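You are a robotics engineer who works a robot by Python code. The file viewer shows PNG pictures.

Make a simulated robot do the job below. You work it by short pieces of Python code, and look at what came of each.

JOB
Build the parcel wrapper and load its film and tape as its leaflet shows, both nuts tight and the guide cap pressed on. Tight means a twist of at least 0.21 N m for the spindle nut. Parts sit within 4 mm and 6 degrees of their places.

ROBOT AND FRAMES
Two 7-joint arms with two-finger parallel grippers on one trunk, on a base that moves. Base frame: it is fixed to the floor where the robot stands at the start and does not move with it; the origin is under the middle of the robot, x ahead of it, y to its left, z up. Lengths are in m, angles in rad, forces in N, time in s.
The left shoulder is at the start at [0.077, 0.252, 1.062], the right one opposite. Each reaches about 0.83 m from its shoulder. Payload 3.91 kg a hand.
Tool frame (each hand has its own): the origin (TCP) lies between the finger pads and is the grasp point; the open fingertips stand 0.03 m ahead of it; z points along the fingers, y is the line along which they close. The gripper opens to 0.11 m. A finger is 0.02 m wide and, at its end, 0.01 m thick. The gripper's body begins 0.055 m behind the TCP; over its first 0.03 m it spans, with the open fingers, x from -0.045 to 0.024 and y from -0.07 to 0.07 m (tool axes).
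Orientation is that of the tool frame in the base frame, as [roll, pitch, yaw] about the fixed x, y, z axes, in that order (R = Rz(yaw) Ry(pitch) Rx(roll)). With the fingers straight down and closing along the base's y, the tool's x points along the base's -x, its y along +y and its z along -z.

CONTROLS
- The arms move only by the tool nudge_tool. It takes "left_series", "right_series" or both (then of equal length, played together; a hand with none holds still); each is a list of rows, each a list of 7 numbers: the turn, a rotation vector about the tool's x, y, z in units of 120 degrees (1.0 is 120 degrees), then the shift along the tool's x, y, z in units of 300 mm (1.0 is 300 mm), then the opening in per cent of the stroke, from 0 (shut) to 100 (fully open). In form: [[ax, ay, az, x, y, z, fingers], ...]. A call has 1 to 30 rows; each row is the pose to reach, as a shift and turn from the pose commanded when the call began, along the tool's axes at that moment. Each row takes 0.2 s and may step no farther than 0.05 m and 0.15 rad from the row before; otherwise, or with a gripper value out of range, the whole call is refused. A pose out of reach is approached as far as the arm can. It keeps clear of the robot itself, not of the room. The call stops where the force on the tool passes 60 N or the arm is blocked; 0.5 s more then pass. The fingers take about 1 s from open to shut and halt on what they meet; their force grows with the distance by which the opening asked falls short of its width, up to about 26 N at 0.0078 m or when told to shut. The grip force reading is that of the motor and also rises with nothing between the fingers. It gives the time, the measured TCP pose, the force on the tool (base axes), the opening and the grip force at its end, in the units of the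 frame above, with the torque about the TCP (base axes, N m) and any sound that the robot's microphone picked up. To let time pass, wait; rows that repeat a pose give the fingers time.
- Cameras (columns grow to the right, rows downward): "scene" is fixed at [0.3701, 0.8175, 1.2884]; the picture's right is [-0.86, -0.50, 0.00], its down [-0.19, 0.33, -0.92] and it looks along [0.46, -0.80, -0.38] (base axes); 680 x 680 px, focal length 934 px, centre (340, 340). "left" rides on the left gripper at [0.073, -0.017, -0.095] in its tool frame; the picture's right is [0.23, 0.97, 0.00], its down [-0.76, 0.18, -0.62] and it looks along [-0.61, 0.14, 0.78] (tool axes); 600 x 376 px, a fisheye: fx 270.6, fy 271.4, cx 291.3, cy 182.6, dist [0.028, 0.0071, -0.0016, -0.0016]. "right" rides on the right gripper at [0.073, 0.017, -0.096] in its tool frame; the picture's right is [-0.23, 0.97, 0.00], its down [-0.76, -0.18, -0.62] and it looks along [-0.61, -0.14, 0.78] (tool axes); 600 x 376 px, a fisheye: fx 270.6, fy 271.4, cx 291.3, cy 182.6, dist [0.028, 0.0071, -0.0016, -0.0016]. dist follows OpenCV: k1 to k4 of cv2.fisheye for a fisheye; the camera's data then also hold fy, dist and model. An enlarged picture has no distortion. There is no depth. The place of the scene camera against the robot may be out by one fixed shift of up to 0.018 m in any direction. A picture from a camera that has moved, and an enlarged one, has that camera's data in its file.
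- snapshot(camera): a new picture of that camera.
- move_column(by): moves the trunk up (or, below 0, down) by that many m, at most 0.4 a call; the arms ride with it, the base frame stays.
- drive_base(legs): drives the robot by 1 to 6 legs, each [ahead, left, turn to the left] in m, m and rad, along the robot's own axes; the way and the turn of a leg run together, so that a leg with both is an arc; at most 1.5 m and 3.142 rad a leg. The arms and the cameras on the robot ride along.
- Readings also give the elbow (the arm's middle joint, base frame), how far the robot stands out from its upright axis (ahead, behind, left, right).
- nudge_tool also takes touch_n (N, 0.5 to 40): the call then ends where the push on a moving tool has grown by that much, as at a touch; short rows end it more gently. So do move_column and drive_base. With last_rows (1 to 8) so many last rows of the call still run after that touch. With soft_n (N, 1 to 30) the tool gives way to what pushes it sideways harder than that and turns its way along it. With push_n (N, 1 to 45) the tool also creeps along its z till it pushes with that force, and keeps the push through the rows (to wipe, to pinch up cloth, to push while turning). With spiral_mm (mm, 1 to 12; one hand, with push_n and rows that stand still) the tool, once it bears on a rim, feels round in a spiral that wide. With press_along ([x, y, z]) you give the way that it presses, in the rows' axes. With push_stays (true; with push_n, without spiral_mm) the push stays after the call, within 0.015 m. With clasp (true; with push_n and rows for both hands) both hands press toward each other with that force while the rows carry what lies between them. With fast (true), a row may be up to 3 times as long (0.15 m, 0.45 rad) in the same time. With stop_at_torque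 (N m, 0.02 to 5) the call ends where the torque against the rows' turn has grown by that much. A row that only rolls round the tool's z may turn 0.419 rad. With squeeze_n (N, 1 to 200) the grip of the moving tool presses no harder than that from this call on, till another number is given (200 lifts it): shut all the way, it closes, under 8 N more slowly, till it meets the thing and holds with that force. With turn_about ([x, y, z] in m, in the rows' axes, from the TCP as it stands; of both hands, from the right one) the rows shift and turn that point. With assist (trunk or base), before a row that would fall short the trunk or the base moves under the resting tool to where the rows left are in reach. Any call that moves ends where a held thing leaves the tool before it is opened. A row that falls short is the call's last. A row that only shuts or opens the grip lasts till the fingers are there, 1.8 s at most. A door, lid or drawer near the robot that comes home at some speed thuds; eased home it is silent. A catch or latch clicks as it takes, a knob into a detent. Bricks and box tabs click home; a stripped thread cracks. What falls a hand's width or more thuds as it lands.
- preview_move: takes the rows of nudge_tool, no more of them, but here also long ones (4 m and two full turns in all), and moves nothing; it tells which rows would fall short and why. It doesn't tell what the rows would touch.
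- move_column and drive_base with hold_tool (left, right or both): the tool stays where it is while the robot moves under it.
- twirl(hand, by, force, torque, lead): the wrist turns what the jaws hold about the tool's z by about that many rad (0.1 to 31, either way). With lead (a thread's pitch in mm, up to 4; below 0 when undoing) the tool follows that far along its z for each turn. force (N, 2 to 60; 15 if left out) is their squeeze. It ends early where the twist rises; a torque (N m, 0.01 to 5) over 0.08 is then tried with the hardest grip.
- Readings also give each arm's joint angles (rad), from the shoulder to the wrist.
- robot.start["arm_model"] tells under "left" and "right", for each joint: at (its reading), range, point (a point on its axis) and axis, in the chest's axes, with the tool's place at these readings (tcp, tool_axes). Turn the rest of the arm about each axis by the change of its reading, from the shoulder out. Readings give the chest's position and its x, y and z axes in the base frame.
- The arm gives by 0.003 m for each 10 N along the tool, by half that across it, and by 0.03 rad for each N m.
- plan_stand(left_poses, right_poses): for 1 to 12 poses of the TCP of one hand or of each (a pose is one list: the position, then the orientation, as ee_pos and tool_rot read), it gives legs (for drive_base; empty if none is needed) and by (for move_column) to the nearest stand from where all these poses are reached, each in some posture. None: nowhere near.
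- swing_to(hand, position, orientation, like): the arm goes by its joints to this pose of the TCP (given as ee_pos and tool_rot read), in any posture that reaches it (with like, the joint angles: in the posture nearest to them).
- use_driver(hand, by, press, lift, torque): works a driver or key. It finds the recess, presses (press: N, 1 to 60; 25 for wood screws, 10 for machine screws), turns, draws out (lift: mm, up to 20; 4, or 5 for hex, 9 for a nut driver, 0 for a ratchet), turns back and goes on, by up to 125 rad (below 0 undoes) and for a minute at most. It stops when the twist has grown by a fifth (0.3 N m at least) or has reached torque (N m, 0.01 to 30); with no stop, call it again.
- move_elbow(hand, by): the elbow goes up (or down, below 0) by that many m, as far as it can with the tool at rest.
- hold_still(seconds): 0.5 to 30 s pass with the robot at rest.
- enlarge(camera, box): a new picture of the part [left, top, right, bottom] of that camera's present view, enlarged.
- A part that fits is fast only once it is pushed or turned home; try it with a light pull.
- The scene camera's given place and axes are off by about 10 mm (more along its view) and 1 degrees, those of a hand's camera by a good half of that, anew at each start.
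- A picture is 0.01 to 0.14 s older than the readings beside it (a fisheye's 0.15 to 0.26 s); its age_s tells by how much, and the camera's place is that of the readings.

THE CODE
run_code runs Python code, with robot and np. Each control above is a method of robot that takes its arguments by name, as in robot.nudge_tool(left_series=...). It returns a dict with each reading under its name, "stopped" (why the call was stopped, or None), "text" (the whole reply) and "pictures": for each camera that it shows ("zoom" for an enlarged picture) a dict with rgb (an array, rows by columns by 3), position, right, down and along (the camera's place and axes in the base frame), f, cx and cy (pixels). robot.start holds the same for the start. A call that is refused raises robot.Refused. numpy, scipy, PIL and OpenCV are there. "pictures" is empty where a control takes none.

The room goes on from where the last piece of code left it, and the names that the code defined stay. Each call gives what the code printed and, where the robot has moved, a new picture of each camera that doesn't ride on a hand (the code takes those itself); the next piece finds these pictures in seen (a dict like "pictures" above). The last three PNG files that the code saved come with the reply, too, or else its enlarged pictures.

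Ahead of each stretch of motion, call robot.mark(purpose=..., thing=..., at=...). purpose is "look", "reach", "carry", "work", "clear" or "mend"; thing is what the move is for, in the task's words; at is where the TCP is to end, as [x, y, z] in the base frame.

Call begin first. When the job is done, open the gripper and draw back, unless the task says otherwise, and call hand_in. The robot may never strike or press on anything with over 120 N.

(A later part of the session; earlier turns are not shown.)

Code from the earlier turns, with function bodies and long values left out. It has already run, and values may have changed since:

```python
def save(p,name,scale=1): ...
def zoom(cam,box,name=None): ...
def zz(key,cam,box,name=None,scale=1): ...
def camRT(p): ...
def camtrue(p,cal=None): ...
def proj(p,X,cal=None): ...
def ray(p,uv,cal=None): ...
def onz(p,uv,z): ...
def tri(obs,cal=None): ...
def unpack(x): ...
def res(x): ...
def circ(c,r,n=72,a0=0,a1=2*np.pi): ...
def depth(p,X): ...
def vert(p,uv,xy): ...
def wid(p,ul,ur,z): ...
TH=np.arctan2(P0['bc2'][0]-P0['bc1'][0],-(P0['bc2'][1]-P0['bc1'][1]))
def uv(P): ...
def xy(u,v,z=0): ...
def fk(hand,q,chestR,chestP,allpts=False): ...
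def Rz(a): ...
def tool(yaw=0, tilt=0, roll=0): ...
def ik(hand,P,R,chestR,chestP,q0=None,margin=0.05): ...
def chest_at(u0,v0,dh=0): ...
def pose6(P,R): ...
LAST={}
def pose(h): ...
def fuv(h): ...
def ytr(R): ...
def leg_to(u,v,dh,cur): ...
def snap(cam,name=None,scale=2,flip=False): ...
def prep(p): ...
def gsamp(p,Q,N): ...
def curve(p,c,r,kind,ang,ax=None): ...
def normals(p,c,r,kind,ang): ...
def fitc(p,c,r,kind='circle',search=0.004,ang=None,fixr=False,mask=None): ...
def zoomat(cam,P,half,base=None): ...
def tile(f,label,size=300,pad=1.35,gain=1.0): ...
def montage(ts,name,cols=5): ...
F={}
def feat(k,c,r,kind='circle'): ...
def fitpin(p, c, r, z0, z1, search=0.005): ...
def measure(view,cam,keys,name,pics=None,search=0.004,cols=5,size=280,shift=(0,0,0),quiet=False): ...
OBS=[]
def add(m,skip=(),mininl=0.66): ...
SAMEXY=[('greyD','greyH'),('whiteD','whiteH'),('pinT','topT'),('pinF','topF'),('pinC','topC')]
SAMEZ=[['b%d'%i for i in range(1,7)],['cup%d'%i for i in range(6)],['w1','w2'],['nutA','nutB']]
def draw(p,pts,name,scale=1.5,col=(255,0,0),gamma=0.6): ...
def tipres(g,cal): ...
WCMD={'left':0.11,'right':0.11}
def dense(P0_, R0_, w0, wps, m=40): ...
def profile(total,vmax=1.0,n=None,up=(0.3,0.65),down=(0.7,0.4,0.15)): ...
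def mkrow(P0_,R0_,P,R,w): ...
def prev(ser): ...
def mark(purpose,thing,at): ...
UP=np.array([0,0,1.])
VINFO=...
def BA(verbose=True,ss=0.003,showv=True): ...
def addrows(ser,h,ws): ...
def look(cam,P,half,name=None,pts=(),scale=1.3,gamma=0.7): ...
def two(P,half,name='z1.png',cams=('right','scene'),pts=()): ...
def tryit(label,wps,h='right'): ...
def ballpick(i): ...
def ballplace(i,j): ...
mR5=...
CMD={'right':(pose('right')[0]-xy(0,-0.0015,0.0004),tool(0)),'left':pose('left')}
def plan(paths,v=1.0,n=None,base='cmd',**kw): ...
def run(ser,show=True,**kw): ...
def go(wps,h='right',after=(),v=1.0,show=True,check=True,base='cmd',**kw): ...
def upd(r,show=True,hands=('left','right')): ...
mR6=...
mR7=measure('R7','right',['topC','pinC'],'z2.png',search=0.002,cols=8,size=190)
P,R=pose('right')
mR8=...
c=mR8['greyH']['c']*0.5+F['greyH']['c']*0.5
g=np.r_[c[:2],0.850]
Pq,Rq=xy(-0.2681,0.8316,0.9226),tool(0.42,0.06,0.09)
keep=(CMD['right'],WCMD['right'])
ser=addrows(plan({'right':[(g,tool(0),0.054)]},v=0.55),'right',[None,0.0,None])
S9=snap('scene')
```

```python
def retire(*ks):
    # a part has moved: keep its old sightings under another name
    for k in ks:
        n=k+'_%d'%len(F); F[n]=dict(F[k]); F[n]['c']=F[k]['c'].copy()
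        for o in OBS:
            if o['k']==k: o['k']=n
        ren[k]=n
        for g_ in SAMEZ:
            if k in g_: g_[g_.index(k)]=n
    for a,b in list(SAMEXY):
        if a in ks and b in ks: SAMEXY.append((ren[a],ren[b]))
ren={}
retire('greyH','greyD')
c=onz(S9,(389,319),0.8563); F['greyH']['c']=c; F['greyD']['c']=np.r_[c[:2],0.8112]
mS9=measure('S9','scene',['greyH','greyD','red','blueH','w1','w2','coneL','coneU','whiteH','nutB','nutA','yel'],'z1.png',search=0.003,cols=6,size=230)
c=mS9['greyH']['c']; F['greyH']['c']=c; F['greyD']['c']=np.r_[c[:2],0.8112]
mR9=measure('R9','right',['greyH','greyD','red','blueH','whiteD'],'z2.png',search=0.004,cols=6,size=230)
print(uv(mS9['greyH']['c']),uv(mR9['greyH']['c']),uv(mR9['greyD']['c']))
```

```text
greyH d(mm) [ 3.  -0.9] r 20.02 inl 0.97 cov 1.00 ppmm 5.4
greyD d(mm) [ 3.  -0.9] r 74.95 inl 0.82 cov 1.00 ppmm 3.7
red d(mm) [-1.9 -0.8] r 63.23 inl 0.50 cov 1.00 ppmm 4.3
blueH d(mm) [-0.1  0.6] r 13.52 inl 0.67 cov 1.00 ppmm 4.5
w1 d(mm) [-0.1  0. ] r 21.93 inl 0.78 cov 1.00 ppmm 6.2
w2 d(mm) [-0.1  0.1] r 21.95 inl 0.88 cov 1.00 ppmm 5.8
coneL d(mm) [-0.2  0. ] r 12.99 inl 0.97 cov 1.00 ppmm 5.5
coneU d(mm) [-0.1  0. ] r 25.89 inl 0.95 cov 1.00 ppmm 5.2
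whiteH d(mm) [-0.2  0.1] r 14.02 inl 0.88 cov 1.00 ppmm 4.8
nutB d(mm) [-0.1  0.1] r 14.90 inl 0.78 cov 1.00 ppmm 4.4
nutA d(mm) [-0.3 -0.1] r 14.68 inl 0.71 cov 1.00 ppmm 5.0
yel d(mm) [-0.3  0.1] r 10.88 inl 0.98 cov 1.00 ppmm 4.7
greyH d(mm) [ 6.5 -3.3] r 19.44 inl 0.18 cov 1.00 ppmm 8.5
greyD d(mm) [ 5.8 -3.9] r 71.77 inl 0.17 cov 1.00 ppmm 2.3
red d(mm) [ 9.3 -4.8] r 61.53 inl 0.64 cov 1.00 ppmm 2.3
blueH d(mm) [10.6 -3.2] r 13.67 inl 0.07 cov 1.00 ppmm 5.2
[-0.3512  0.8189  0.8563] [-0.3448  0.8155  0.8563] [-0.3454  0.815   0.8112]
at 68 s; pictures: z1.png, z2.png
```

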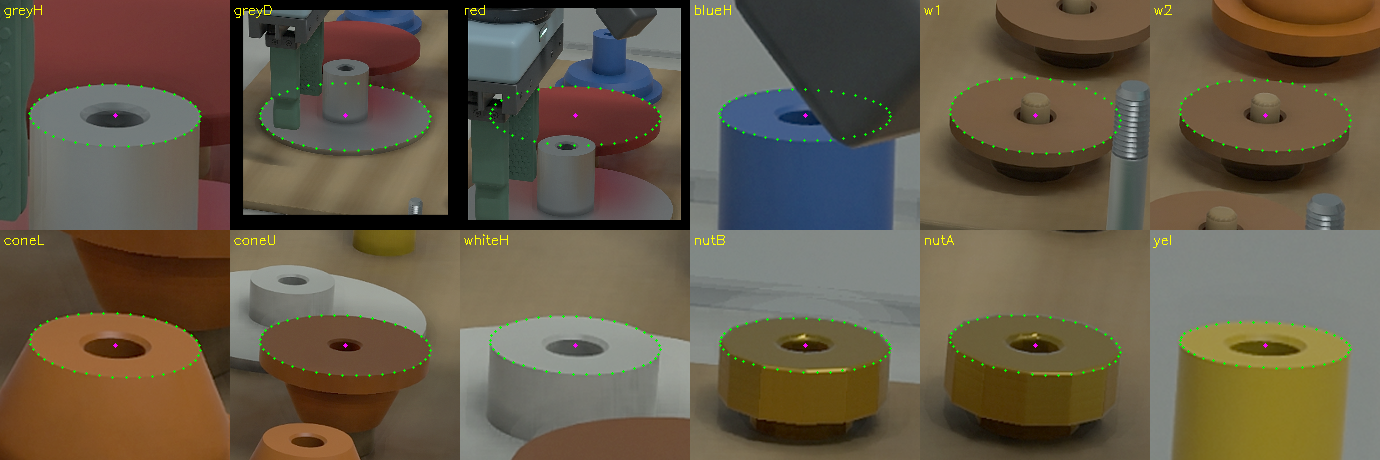

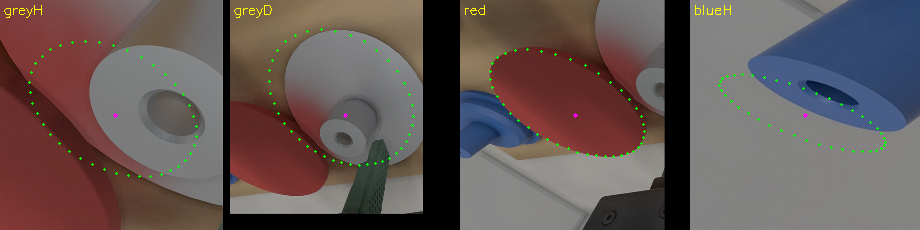

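```python
r=upd(robot.hold_still(seconds=0.6)); CMD['right']=pose('right'); print(LAST['chest position'],LAST['robot x, y, heading'])
mS9=measure('S9','scene',['greyH','greyD','red'],'z1.png',search=0.004,cols=6,size=300)
mR9=measure('R9','right',['greyH','greyD','red','blueH','whiteD'],'z2.png',search=0.005,cols=6,size=300)
print(uv(mS9['greyH']['c']),uv(mR9['greyH']['c']),uv(mR9['greyD']['c']))
R9=snap('right','z3.png')
```

```text
t 68.8 stopped: None
  left uvz [0.4693 0.4994 1.0185] ytr [-49.84  30.31   0.09] F [-0.3  0.2 -0.8] M [-0.02, -0.02, 0.0] w 0.1101 grip 0.0 q [ 2.29  1.96 -1.19  2.46  2.12 -1.44 -0.29] elb [0.67 0.18 1.06]
  right uvz [-0.2669  0.8348  0.8816] ytr [-0.32  0.86  2.73] F [0.4 0.1 0.4] M [0.0, 0.0, -0.01] w 0.0549 grip 0.1 q [ 2.12  0.79 -1.53  1.25  1.51 -1.61  0.47] elb [-0.37  0.54  1.06]
  >> stops so far: 1, the hardest at 60 N
[0.2429, 0.1539, 1.0759] [0.1869, 0.1412, 0.229]
greyH d(mm) [-0. -0.] r 20.01 inl 0.96 cov 1.00 ppmm 5.4
greyD d(mm) [-0. -0.] r 74.97 inl 0.83 cov 1.00 ppmm 3.7
red d(mm) [-0.   0.2] r 65.20 inl 0.53 cov 1.00 ppmm 4.2
greyH d(mm) [ 1.4 -1.7] r 19.99 inl 0.99 cov 1.00 ppmm 8.2
greyD d(mm) [ 1.6 -1.5] r 74.95 inl 0.78 cov 1.00 ppmm 2.3
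red d(mm) [ 1.7 -1.5] r 64.75 inl 0.82 cov 1.00 ppmm 2.2
blueH d(mm) [ 2.5 -1.8] r 13.90 inl 0.95 cov 1.00 ppmm 5.3
[-0.3512  0.8188  0.8563] [-0.3498  0.8172  0.8563] [-0.3496  0.8174  0.8112]
at 69 s; pictures: scene, z1.png, z2.png, z3.png
```

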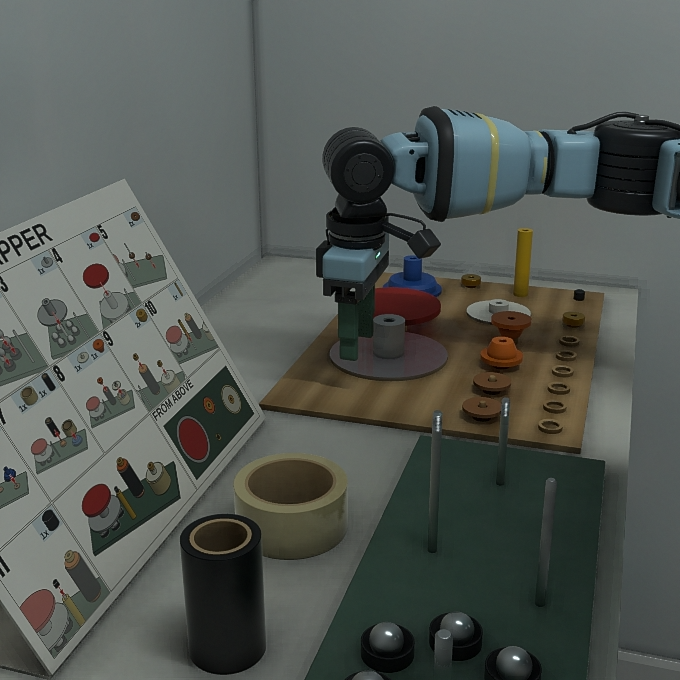

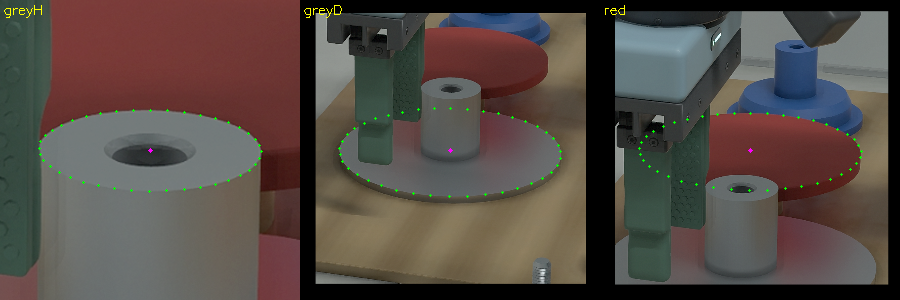

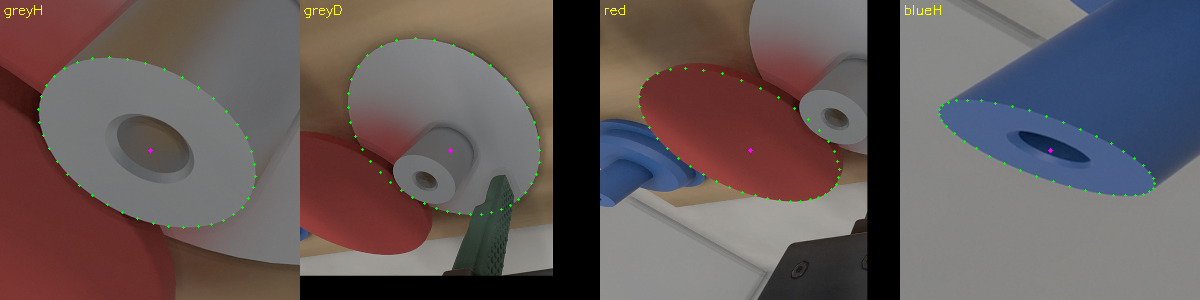

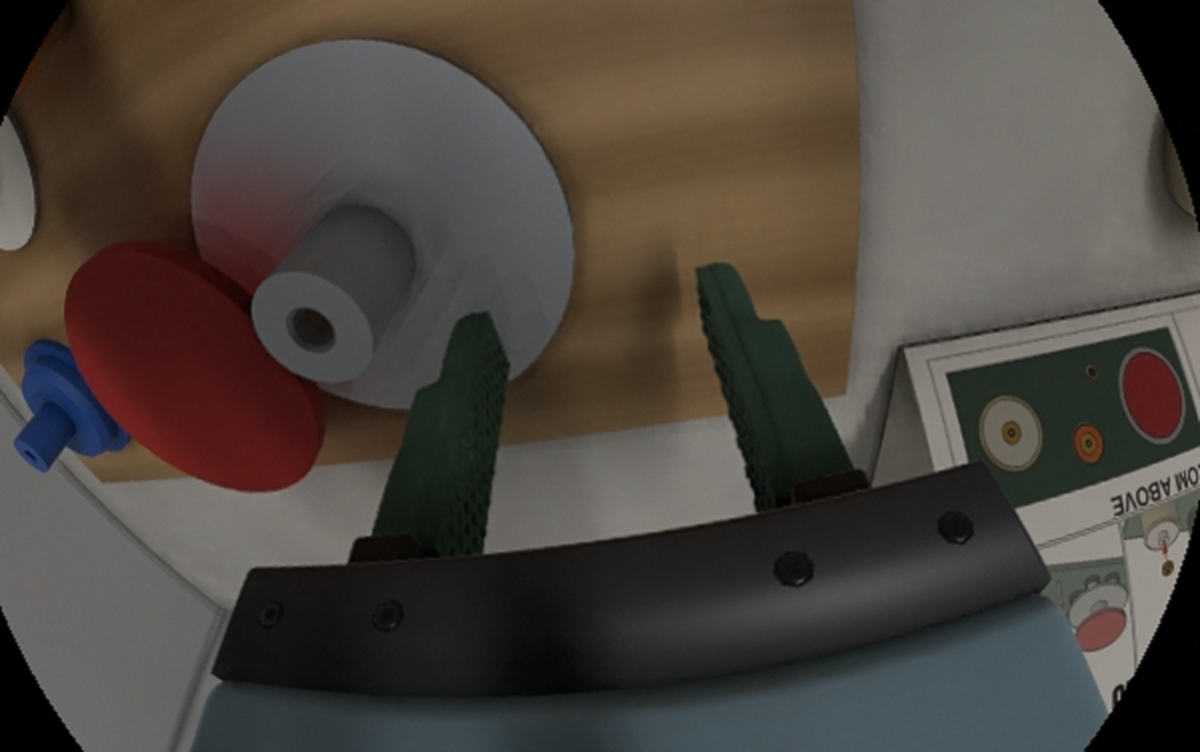

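```python
P,R=pose('right'); c=F['greyH']['c']=(mR9['greyH']['c']+mS9['greyH']['c'])/2; F['greyD']['c']=np.r_[c[:2],0.8112]
mark('mend','grey turntable',np.r_[c[:2],0.85])
go([(np.r_[P[:2],0.925],tool(-12),0.062,0.02),(np.r_[c[:2],0.925],tool(-62),0.064,0.02),(np.r_[c[:2],0.902],tool(-70),0.064)],after=[None,None,None])
R10=snap('right','z1.png')
mR10=measure('R10','right',['greyH','greyD','red','coneL','coneU','whiteH','whiteD','blueH','nutB','w2','yel'],'z3.png',search=0.004,cols=6,size=230)
```

```text
t 71.9 stopped: None
  right uvz [-0.3518  0.819   0.9014] ytr [-70.06  -0.29  -0.32] F [ 0.3 -0.1 -0.8] M [0.02, -0.01, 0.0] w 0.0624 grip 0.0 q [ 2.14  0.92 -1.49  1.17  1.54 -1.65  1.48] elb [-0.4   0.52  1.07]
  >> stops so far: 1, the hardest at 60 N
   err mm [-1.3  1.  -0.6]
greyH d(mm) [ 0.  -1.8] r 20.08 inl 1.00 cov 1.00 ppmm 10.1
greyD d(mm) [ 0.  -1.7] r 75.22 inl 0.72 cov 1.00 ppmm 2.8
red d(mm) [ 0.3 -2.6] r 65.13 inl 0.62 cov 1.00 ppmm 3.4
coneL d(mm) [ 1.2 -3.1] r 13.00 inl 0.97 cov 1.00 ppmm 9.2
coneU d(mm) [ 0.8 -3.3] r 26.05 inl 0.98 cov 1.00 ppmm 6.4
whiteH d(mm) [ 0.1 -3.4] r 14.10 inl 0.43 cov 1.00 ppmm 7.0
whiteD d(mm) [ 0.1 -3. ] r 45.59 inl 0.58 cov 1.00 ppmm 4.4
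blueH d(mm) [-0.2  2.6] r 13.59 inl 0.41 cov 1.00 ppmm 6.6
nutB d(mm) [-1.7  1.2] r 14.37 inl 0.28 cov 1.00 ppmm 5.6
w2 d(mm) [ 1.4 -2.6] r 21.98 inl 0.97 cov 1.00 ppmm 5.7
yel d(mm) [13.5  0.4] r 11.07 inl 0.42 cov 1.00 ppmm 5.7
at 72 s; pictures: scene, z1.png, z3.png
```

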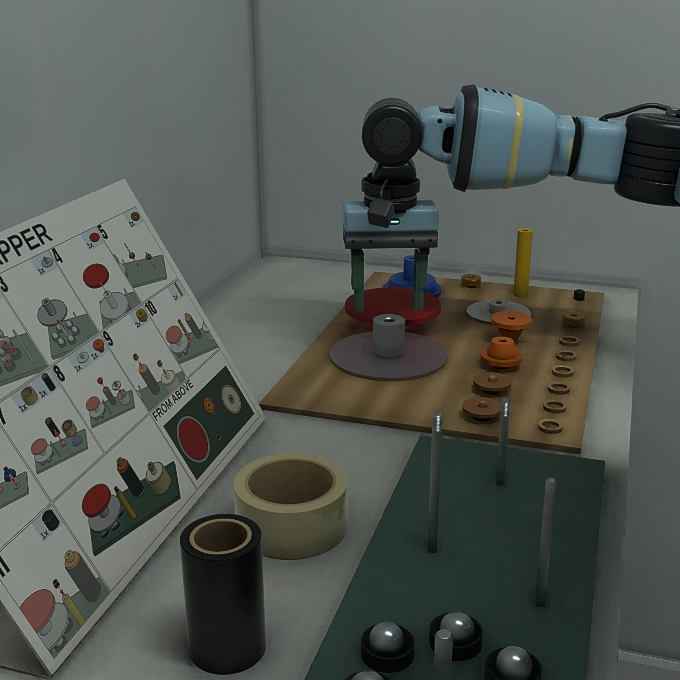

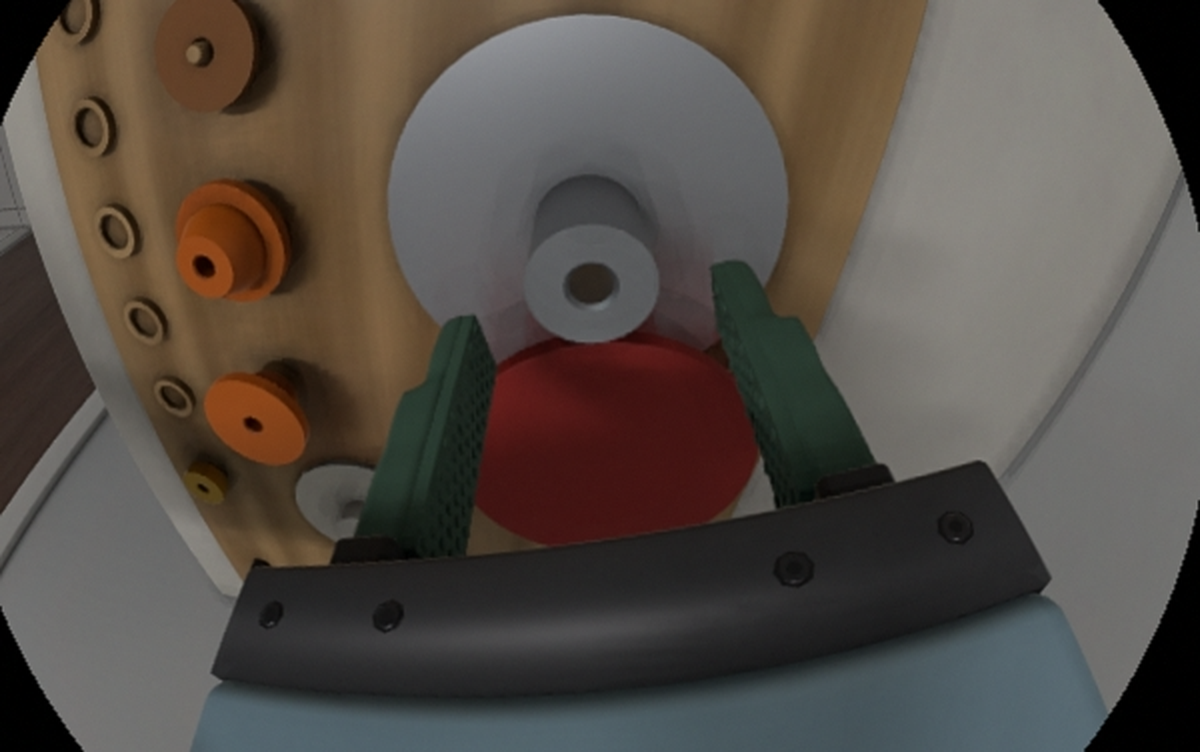

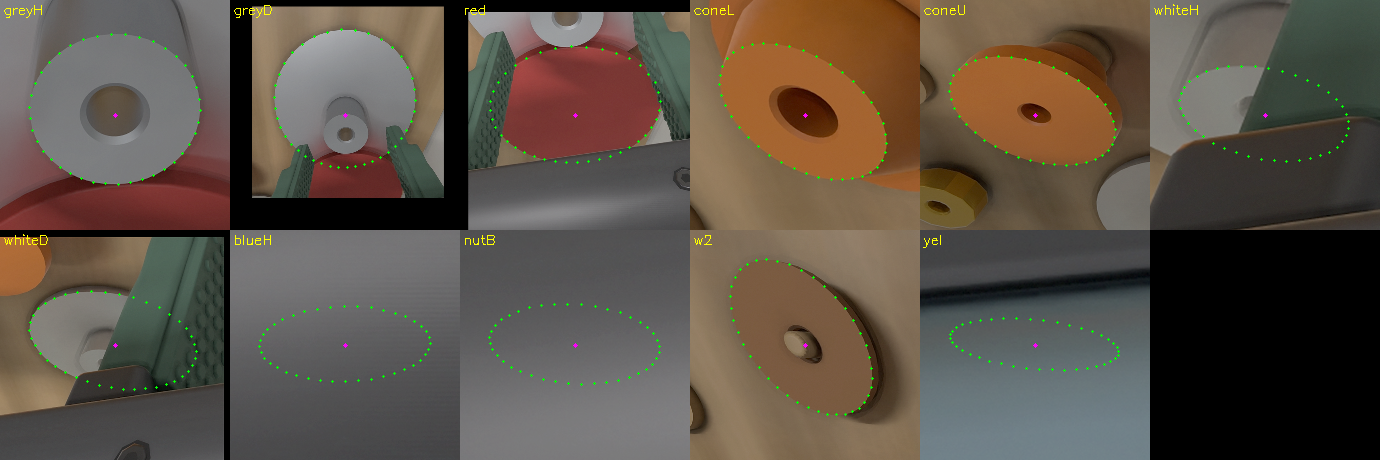

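```python
c=mR10['greyH']['c']; g=np.r_[c[:2],0.851]; print(uv(g))
go([(g,tool(-70),0.060)],v=0.5,base='meas',touch_n=6)
two(F['greyH']['c']-UP*0.02,0.05)
```

```text
[-0.3505  0.8162  0.851 ]
t 74.4 stopped: None
  right uvz [-0.3495  0.8156  0.8512] ytr [-70.01   0.11   0.49] F [-0.7  0.4 -0.7] M [0.02, 0.01, -0.01] w 0.0608 grip 0.0 q [ 2.05  0.93 -1.52  1.19  1.53 -1.55  1.49] elb [-0.4   0.51  1.05]
  >> stops so far: 1, the hardest at 60 N
   err mm [ 0.   0.6 -0.4]
at 74 s; pictures: scene, z1.png
```

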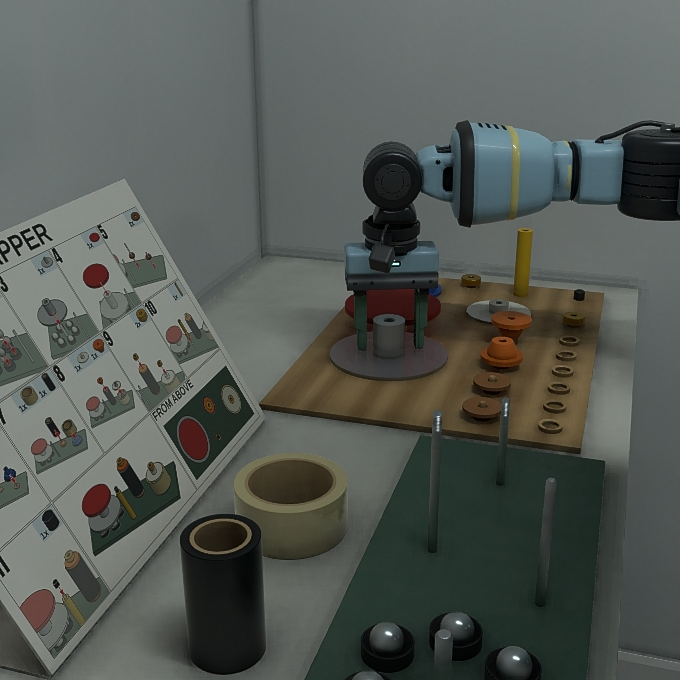

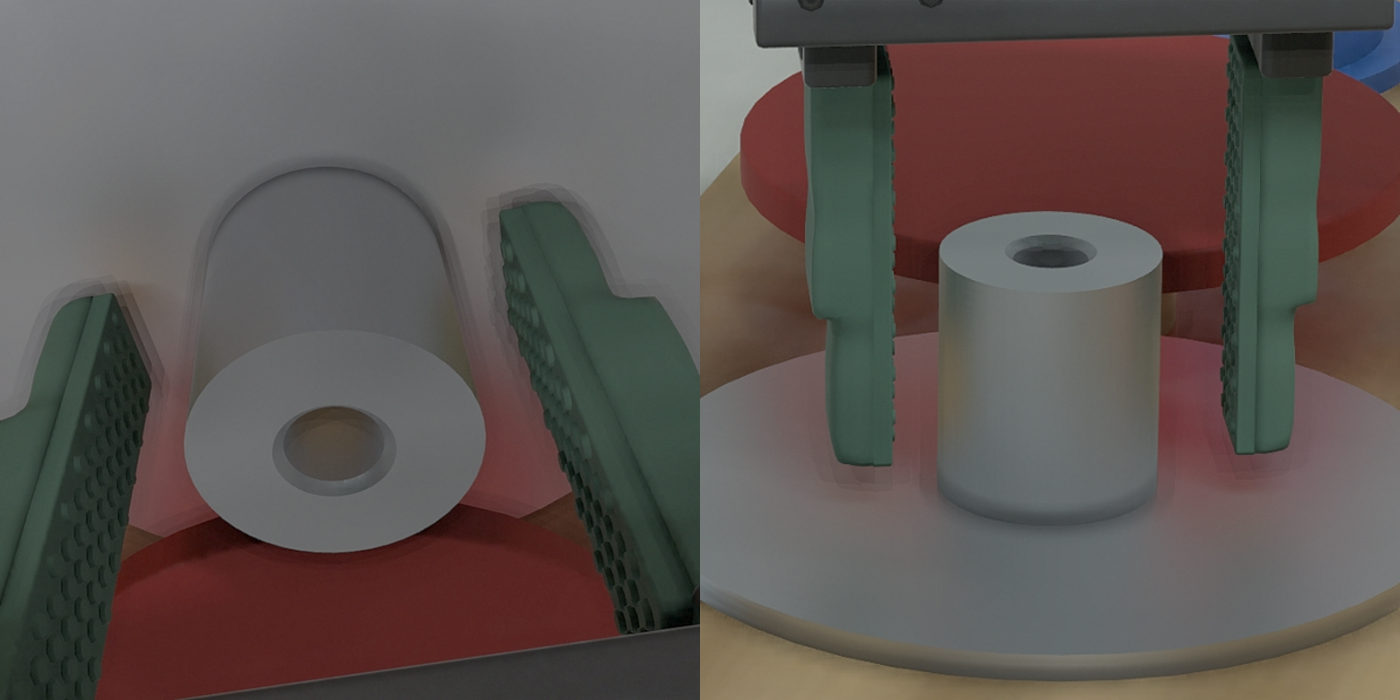

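```python
def inhand(k,h='right',name='z1.png',search=0.003,guess=None):
    P,R=pose(h)
    if guess is not None: F[k]['c']=P+R@np.array(guess)
    m=measure('ih',h,[k],name,search=search,size=400); o=m[k]
    t=camtrue(o['p'])[1]; c=t+(o['c']-t)*F[k]['r']/o['r']
    print(k,'in tool mm',(R.T@(o['c']-P)*1000).round(2),'by size',(R.T@(c-P)*1000).round(2)); return R.T@(o['c']-P)
inhand('greyH')
def grip(w,h='right',n=1,**kw): return run({h+'_series':[[0,0,0,0,0,0,float(w/0.0011)]]*n},**kw)
mark('reach','grey turntable',pose('right')[0])
grip(0.0,n=2)
inhand('greyH',name='z2.png')
```

```text
greyH d(mm) [-0.7 -1.8] r 19.89 inl 1.00 cov 1.00 ppmm 10.5
greyH in tool mm [-1.78 -0.05 -5.1 ] by size [-2.23 -0.12 -4.61]
t 75.5 stopped: None
  right uvz [-0.3497  0.8154  0.8513] ytr [-70.06   0.17   0.09] F [0.1 0.6 0.7] M [0.04, -0.04, 0.01] w 0.0388 grip 26.5 q [ 2.05  0.93 -1.52  1.2   1.53 -1.55  1.49] elb [-0.4   0.51  1.05]
  >> stops so far: 1, the hardest at 60 N
   err mm [-0.1  0.4 -0.3]
greyH d(mm) [-1.9 -3. ] r 20.00 inl 0.85 cov 1.00 ppmm 10.5
greyH in tool mm [-2.42 -1.3  -4.99] by size [-2.41 -1.3  -5.  ]
at 75 s; pictures: scene, z1.png, z2.png
```

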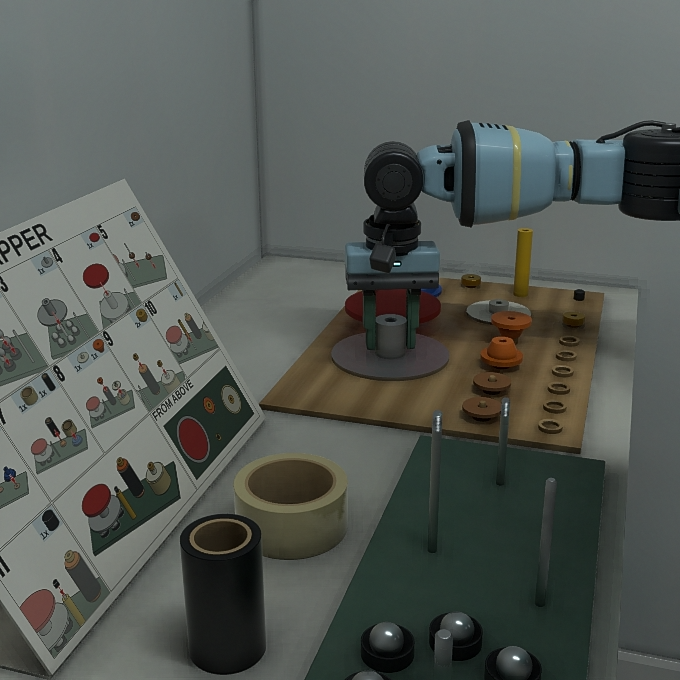

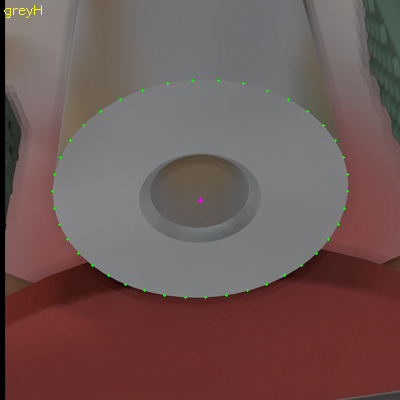

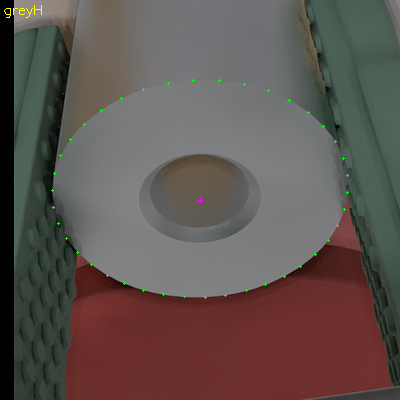

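```python
off=np.array([-0.0024,-0.0013,0])
P,R=pose('right'); c=F['topC']['c']; Rt=tool(0); g=np.r_[c[:2],0.92]-Rt@off
mark('carry','grey turntable',np.r_[g[:2],0.882])
Pc=CMD['right'][0]
go([(Pc+UP*0.008,None,None,0.004),(Pc+xy(0.075,-0.005,0.010),tool(-66),None,0.02),(Pc+xy(0.10,-0.015,0.09),tool(-58),None,0.05),(xy(-0.12,0.75,1.02),tool(-40),None,0.06),(xy(0.19,0.645,1.02),tool(-3),None,0.05),(np.r_[g[:2],0.96],Rt,None,0.02),(g,Rt,None)],after=[None,None,None],v=0.8)
R11=snap('right','z1.png'); L11=snap('left','z2.png')
```

```text
t 80.9 stopped: None
  right uvz [0.2138 0.6361 0.9216] ytr [ 0.25 -0.17  0.03] F [ 0.1  0.  -3.5] M [-0.01, 0.03, 0.02] w 0.0388 grip 26.6 q [ 2.25 -0.08 -1.55  1.51  1.69 -1.58  1.59] elb [-0.1   0.61  1.1 ]
  >> stops so far: 1, the hardest at 60 N
   err mm [0.2 1.  1.6]
at 81 s; pictures: scene, z1.png, z2.png
```

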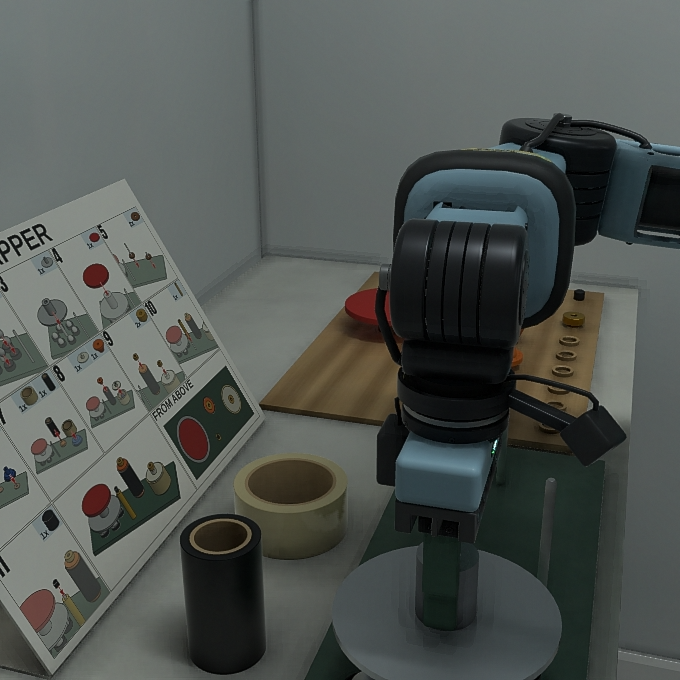

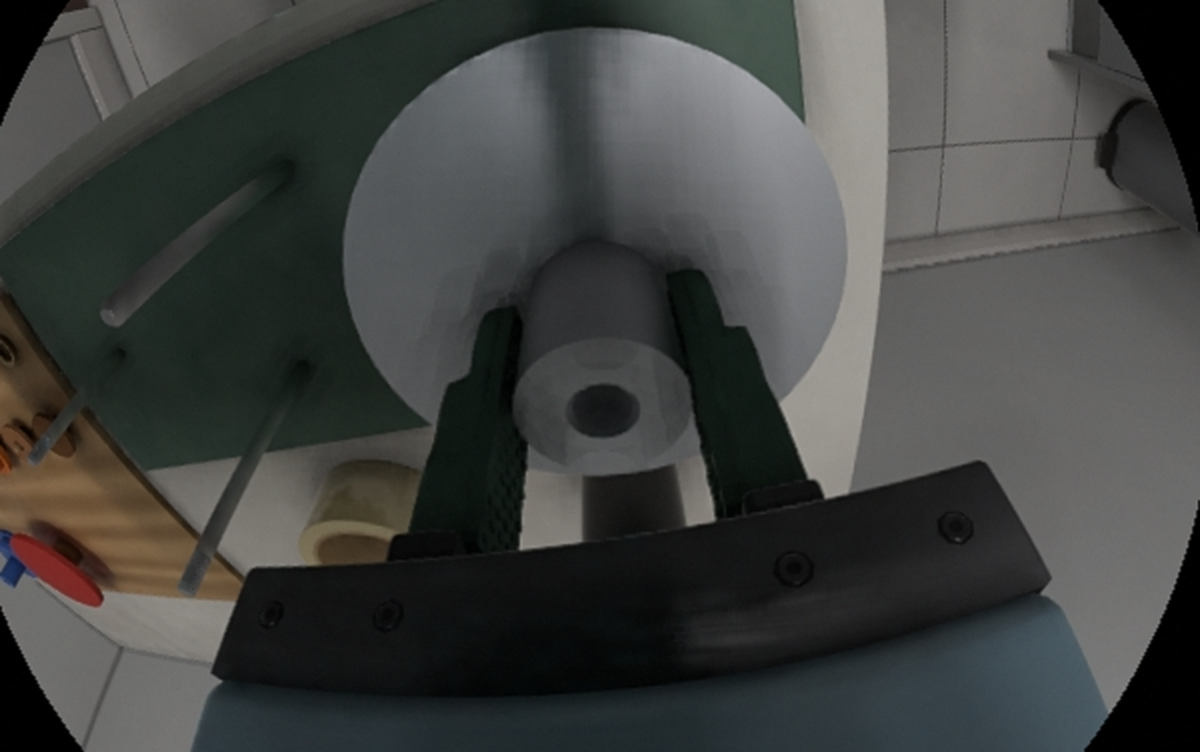

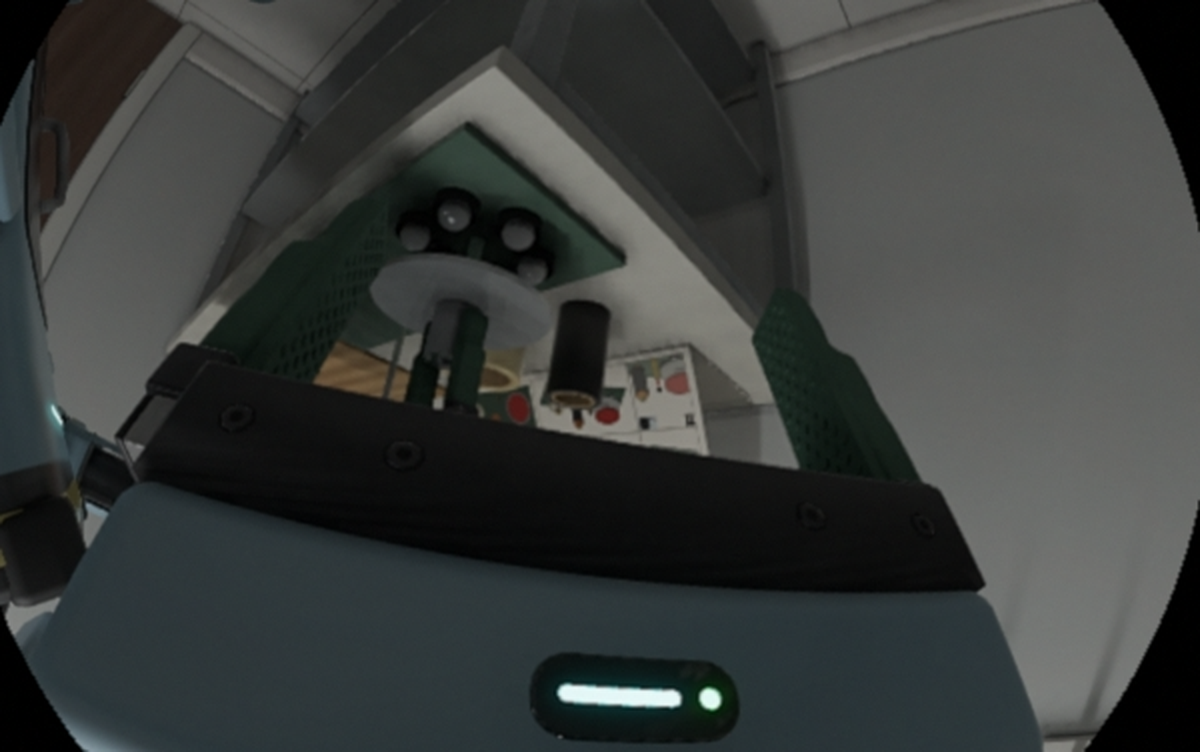

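```python
P,R=pose('right')
F['greyH']['c']=P+R@np.array([-0.0024,-0.0013,-0.005]); F['greyD']['c']=P+R@np.array([-0.0024,-0.0013,0.0401])
feat('topG',np.r_[F['pinG']['c'][:2],0.9235],0.002)
mR11=measure('R11','right',['greyH','greyD','pinG','pinF','topF','pinT','topT','tape'],'z1.png',search=0.003,cols=8,size=190)
mS11=measure('S11','scene',['greyD'],'z2.png',search=0.003,size=400)
F['pinC']['z0']=0.813
keepz=F['pinC']['c'][2]; F['pinC']['c'][2]=0.832
mL11=measure('L11','left',['greyD','pinC','film'],'z3.png',search=0.003,size=400); F['pinC']['c'][2]=keepz
print('pin',uv(F['topC']['c']))
for m in(mR11,mS11,mL11): print(uv(m['greyD']['c']))
print('hub',uv(mR11['greyH']['c']))
print('tri S+L',uv(tri([(m['greyD']['p'],m['greyD']['uv']) for m in(mS11,mL11)])),'tri all',uv(tri([(m['greyD']['p'],m['greyD']['uv']) for m in(mS11,mL11,mR11)])))
```

```text
greyH d(mm) [-1.2 -0.9] r 19.95 inl 0.81 cov 1.00 ppmm 10.4
greyD d(mm) [-1.  -1.2] r 75.02 inl 0.83 cov 1.00 ppmm 2.8
pinG d(mm) [-0.  -0.2] r 3.90 inl 0.97 cov 1.00 ppmm 3.3
pinF d(mm) [-0.4 -0.5] r 3.94 inl 0.85 cov 1.00 ppmm 3.3
topF d(mm) [-0.9 -0.2] r 2.90 inl 0.93 cov 1.00 ppmm 8.0
pinT d(mm) [-0.1 -0.4] r 4.00 inl 0.83 cov 1.00 ppmm 3.6
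topT d(mm) [-1.  -0.3] r 2.90 inl 0.92 cov 1.00 ppmm 6.1
tape d(mm) [-2.2 -1.8] r 49.83 inl 0.50 cov 1.00 ppmm 4.0
greyD d(mm) [-0.1 -1.3] r 75.12 inl 0.78 cov 0.82 ppmm 3.6
greyD d(mm) [-1.6  1.7] r 75.13 inl 0.56 cov 1.00 ppmm 3.1
pinC d(mm) [0.7 1. ] r 5.92 inl 1.00 cov 1.00 ppmm 5.0
film d(mm) [-0.7  2.9] r 22.07 inl 1.00 cov 1.00 ppmm 4.1
pin [0.2123 0.6374 0.8627]
[0.2115 0.6372 0.8815]
[0.2124 0.637  0.8815]
[0.2109 0.6401 0.8815]
hub [0.2113 0.6376 0.9266]
tri S+L [0.2163 0.6364 0.8847] tri all [0.2121 0.6377 0.8818]
at 81 s; pictures: z1.png, z2.png, z3.png
```

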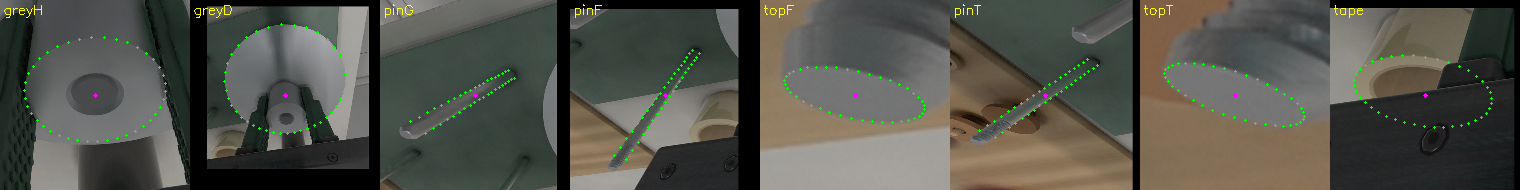

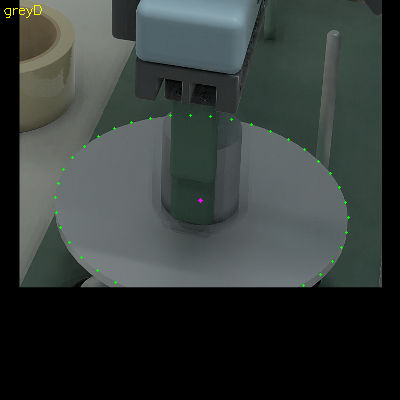

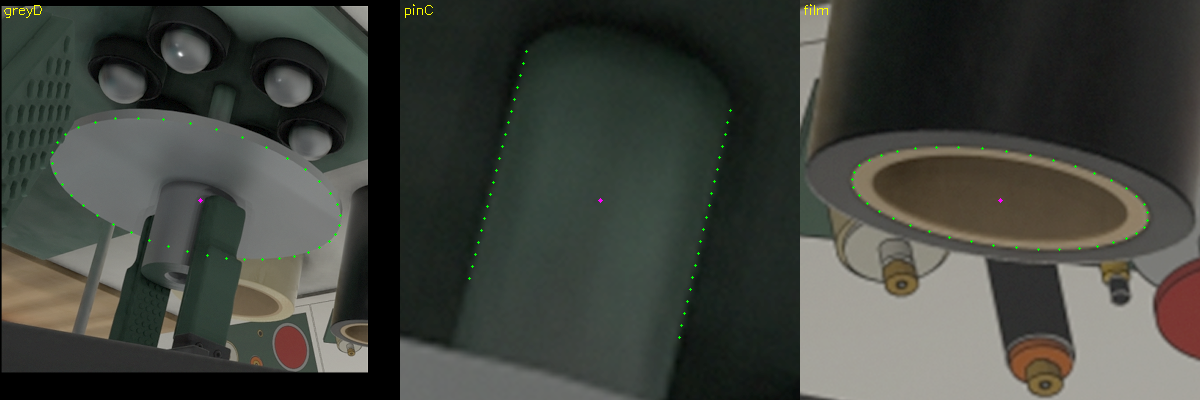

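```python
P,R=pose('right')
go([(np.r_[(P+xy(0.0004,0))[:2],0.879],tool(0),None)],v=0.3,base='meas',touch_n=6)
two(np.r_[F['topC']['c'][:2],0.845],0.09,cams=('left','scene'))
```

```text
t 83.5 stopped: stopped in row 6 (right hand): the force on the tool changed by as much as was asked; the commanded pose now lies on the row's line, as far along as the tool got
  right uvz [0.2134 0.6355 0.8826] ytr [-0.15  0.06  0.03] F [-0.4  0.  -2.5] M [-0.05, 0.0, 0.01] w 0.0388 grip 25.7 q [ 2.18 -0.08 -1.6   1.52  1.62 -1.54  1.61] elb [-0.09  0.62  1.08]
  >> stops so far: 1, the hardest at 60 N | stopped in row 6 (right hand): the force on the tool changed by as much as was asked; the commanded pose now lies on the row's line, as far along as the tool got
at 84 s; pictures: scene, z1.png
```

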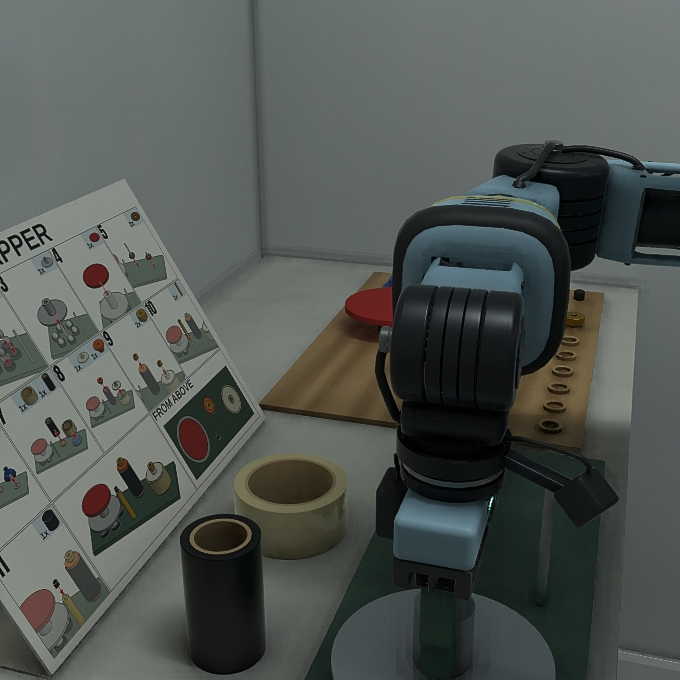

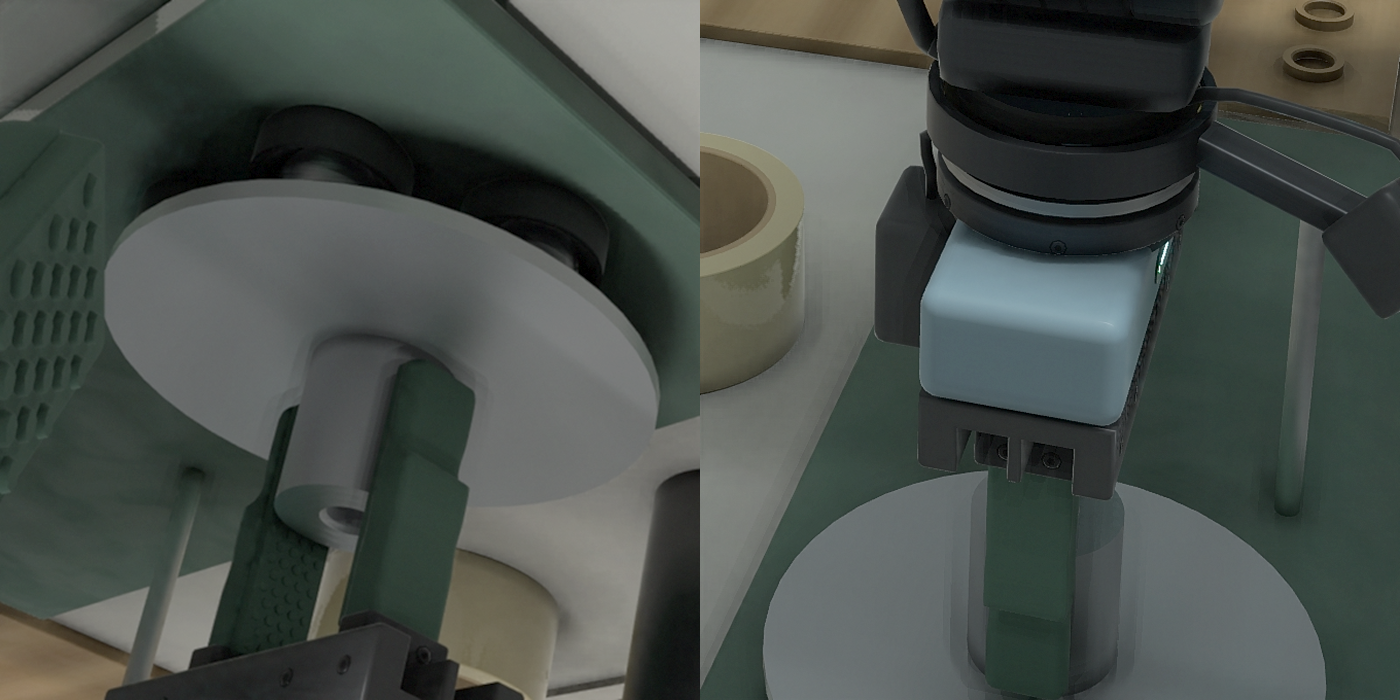

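```python
mark('clear','grey turntable',pose('right')[0]+UP*0.15)
grip(0.056,n=1)
TL=8; WC=0.050
def clasp_poses(c,psi,gap=0.0,tl=TL):
    # c: middle of the platter's underside; psi: heading of the pair (deg from the table's)
    out={}
    for h,s in(('left',1),('right',-1)):
        R=tool(psi-s*90,tl); l=Rz(TH+np.radians(psi))@np.array([0,s,0.])
        out[h]=(np.array(c)+l*(np.sqrt(0.065**2-(WC/2)**2)+gap)-R@np.array([-0.0095,0,0.015]),R)
    return out
cr=np.r_[F['red']['c'][:2],F['red']['c'][2]-0.008]; ch=np.r_[F['topC']['c'][:2],0.888]
def study(u0,v0,dh,cs):
    R_,P_=chest_at(u0,v0,np.radians(dh)); print('stand',u0,v0,dh)
    for nm,c,psi in cs:
        for h,(P,R) in clasp_poses(c,psi).items():
            q,e,er,pts=ik(h,P,R,R_,P_,[2.1,0.7,-1.5,1.3,1.5,-1.55,0]); print('  ',nm,h,round(e,3),round(er,3),q.round(2),'elbow',uv(pts[3]).round(2),'reach %.3f'%np.linalg.norm(pts[5]-pts[1]))
for s_ in [(-0.14,0.25,-25),(-0.17,0.27,-22),(-0.20,0.27,-20)]:
    study(*s_,[('pick',cr,s_[2]),('up',cr+UP*0.06,s_[2]),('high',xy(-0.39,0.76,1.0),s_[2])])
for s_ in [(0.0,0.26,0),(0.03,0.25,0),(0.0,0.24,10)]:
    study(*s_,[('place',ch,s_[2]),('place',ch,20),('high',ch+UP*0.11,s_[2])])
```

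```text
t 84.1 stopped: None
  right uvz [0.2136 0.6355 0.8827] ytr [-0.15  0.06  0.03] F [-0.3 -0.2  1. ] M [0.02, -0.03, 0.05] w 0.0559 grip 0.0 q [ 2.18 -0.09 -1.6   1.52  1.62 -1.54  1.61] elb [-0.09  0.62  1.08]
  >> stops so far: 1, the hardest at 60 N
   err mm [0.2 0.  0.1]
stand -0.14 0.25 -25
   pick left 0.0 0.0 [ 2.05  0.09 -1.47  0.82  1.55 -1.49 -0.85] elbow [-0.09  0.73  1.04] reach 0.611
   pick right 0.0 0.0 [ 2.05  0.23 -1.47  0.94  1.56 -1.49 -0.87] elbow [-0.58  0.49  1.04] reach 0.598
   up left 0.0 0.0 [ 2.15  0.09 -1.46  0.81  1.61 -1.57 -0.84] elbow [-0.09  0.73  1.07] reach 0.612
   up right 0.0 0.0 [ 2.16  0.23 -1.49  0.94  1.64 -1.56 -0.86] elbow [-0.58  0.49  1.07] reach 0.598
   high left 0.0 0.0 [ 2.27  0.32 -1.35  1.36  1.72 -1.73 -0.5 ] elbow [-0.01  0.75  1.11] reach 0.536
   high right 0.0 0.0 [ 2.27  0.38 -1.35  1.39  1.72 -1.74 -0.51] elbow [-0.62  0.46  1.11] reach 0.530
stand -0.17 0.27 -22
   pick left 0.0 0.0 [ 2.04  0.16 -1.48  1.04  1.55 -1.48 -0.7 ] elbow [-0.07  0.75  1.04] reach 0.585
   pick right 0.0 0.0 [ 2.04  0.37 -1.48  1.19  1.56 -1.49 -0.75] elbow [-0.64  0.51  1.03] reach 0.563
   up left 0.0 0.0 [ 2.14  0.16 -1.46  1.04  1.61 -1.56 -0.69] elbow [-0.07  0.75  1.07] reach 0.586
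   up right 0.0 0.0 [ 2.12  0.36 -1.43  1.19  1.61 -1.59 -0.74] elbow [-0.64  0.51  1.06] reach 0.564
   high left 0.0 0.0 [ 2.27  0.35 -1.34  1.49  1.74 -1.72 -0.38] elbow [-0.01  0.76  1.11] reach 0.511
   high right 0.0 0.0 [ 2.26  0.45 -1.34  1.55  1.75 -1.73 -0.42] elbow [-0.66  0.49  1.11] reach 0.499
stand -0.2 0.27 -20
   pick left 0.0 0.0 [ 2.04  0.21 -1.49  1.14  1.54 -1.48 -0.65] elbow [-0.07  0.75  1.03] reach 0.572
   pick right 0.0 0.0 [ 2.03  0.38 -1.48  1.26  1.56 -1.49 -0.7 ] elbow [-0.66  0.52  1.03] reach 0.553
   up left 0.0 0.0 [ 2.13  0.2  -1.44  1.13  1.6  -1.57 -0.64] elbow [-0.07  0.75  1.06] reach 0.572
   up right 0.0 0.0 [ 2.12  0.38 -1.44  1.26  1.61 -1.58 -0.69] elbow [-0.66  0.52  1.06] reach 0.553
   high left 0.0 0.0 [ 2.27  0.39 -1.34  1.56  1.75 -1.72 -0.36] elbow [-0.    0.76  1.11] reach 0.498
   high right 0.0 0.0 [ 2.27  0.44 -1.34  1.59  1.76 -1.73 -0.38] elbow [-0.68  0.51  1.11] reach 0.491
stand 0.0 0.26 0
   place left 0.0 0.0 [ 2.1   1.28 -1.44  2.33  1.7  -1.53 -0.51] elbow [0.56 0.46 1.06] reach 0.307
   place right 0.0 0.0 [ 2.12 -0.09 -1.48  1.67  1.54 -1.53  0.19] elbow [-0.19  0.67  1.06] reach 0.475
   place left 0.0 0.0 [ 2.12  1.33 -1.44  2.45  1.67 -1.51 -0.1 ] elbow [0.57 0.44 1.06] reach 0.274
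   place right 0.0 0.0 [ 2.11 -0.11 -1.47  1.54  1.58 -1.54 -0.27] elbow [-0.19  0.66  1.06] reach 0.501
   high left 0.0 0.0 [ 2.28  1.21 -1.25  2.23  1.97 -1.77 -0.46] elbow [0.55 0.48 1.09] reach 0.335
   high right 0.0 0.0 [ 2.36 -0.11 -1.37  1.58  1.78 -1.6   0.15] elbow [-0.19  0.66  1.14] reach 0.494
stand 0.03 0.25 0
   place left 0.0 0.0 [ 2.1   1.17 -1.43  2.31  1.69 -1.53 -0.42] elbow [0.58 0.48 1.06] reach 0.313
   place right 0.0 0.0 [ 2.12 -0.   -1.48  1.74  1.55 -1.53  0.17] elbow [-0.19  0.66  1.06] reach 0.459
   place left 0.0 0.0 [ 2.11  1.21 -1.44  2.43  1.65 -1.51  0.  ] elbow [0.58 0.47 1.06] reach 0.279
   place right 0.0 0.0 [ 2.11 -0.02 -1.47  1.61  1.59 -1.54 -0.29] elbow [-0.19  0.66  1.06] reach 0.486
   high left 0.0 0.0 [ 2.27  1.1  -1.25  2.21  1.95 -1.75 -0.39] elbow [0.57 0.5  1.1 ] reach 0.341
   high right 0.0 0.0 [ 2.34 -0.02 -1.36  1.65  1.77 -1.62  0.14] elbow [-0.19  0.65  1.14] reach 0.478
stand 0.0 0.24 10
   place left 0.0 0.0 [ 2.09  0.98 -1.43  2.17  1.66 -1.54 -0.38] elbow [0.55 0.43 1.06] reach 0.353
   place right 0.0 0.0 [ 2.11  0.13 -1.47  1.74  1.56 -1.53  0.04] elbow [-0.19  0.69  1.06] reach 0.459
   place left 0.0 0.0 [ 2.1   1.   -1.44  2.23  1.64 -1.53 -0.16] elbow [0.56 0.43 1.06] reach 0.336
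   place right 0.0 0.0 [ 2.11  0.12 -1.47  1.67  1.58 -1.54 -0.19] elbow [-0.19  0.69  1.06] reach 0.473
   high left 0.0 0.0 [ 2.26  0.92 -1.28  2.08  1.89 -1.74 -0.35] elbow [0.54 0.45 1.1 ] reach 0.377
   high right 0.0 0.0 [ 2.3   0.1  -1.34  1.65  1.76 -1.66  0.02] elbow [-0.18  0.68  1.12] reach 0.479
at 84 s; pictures: scene
```

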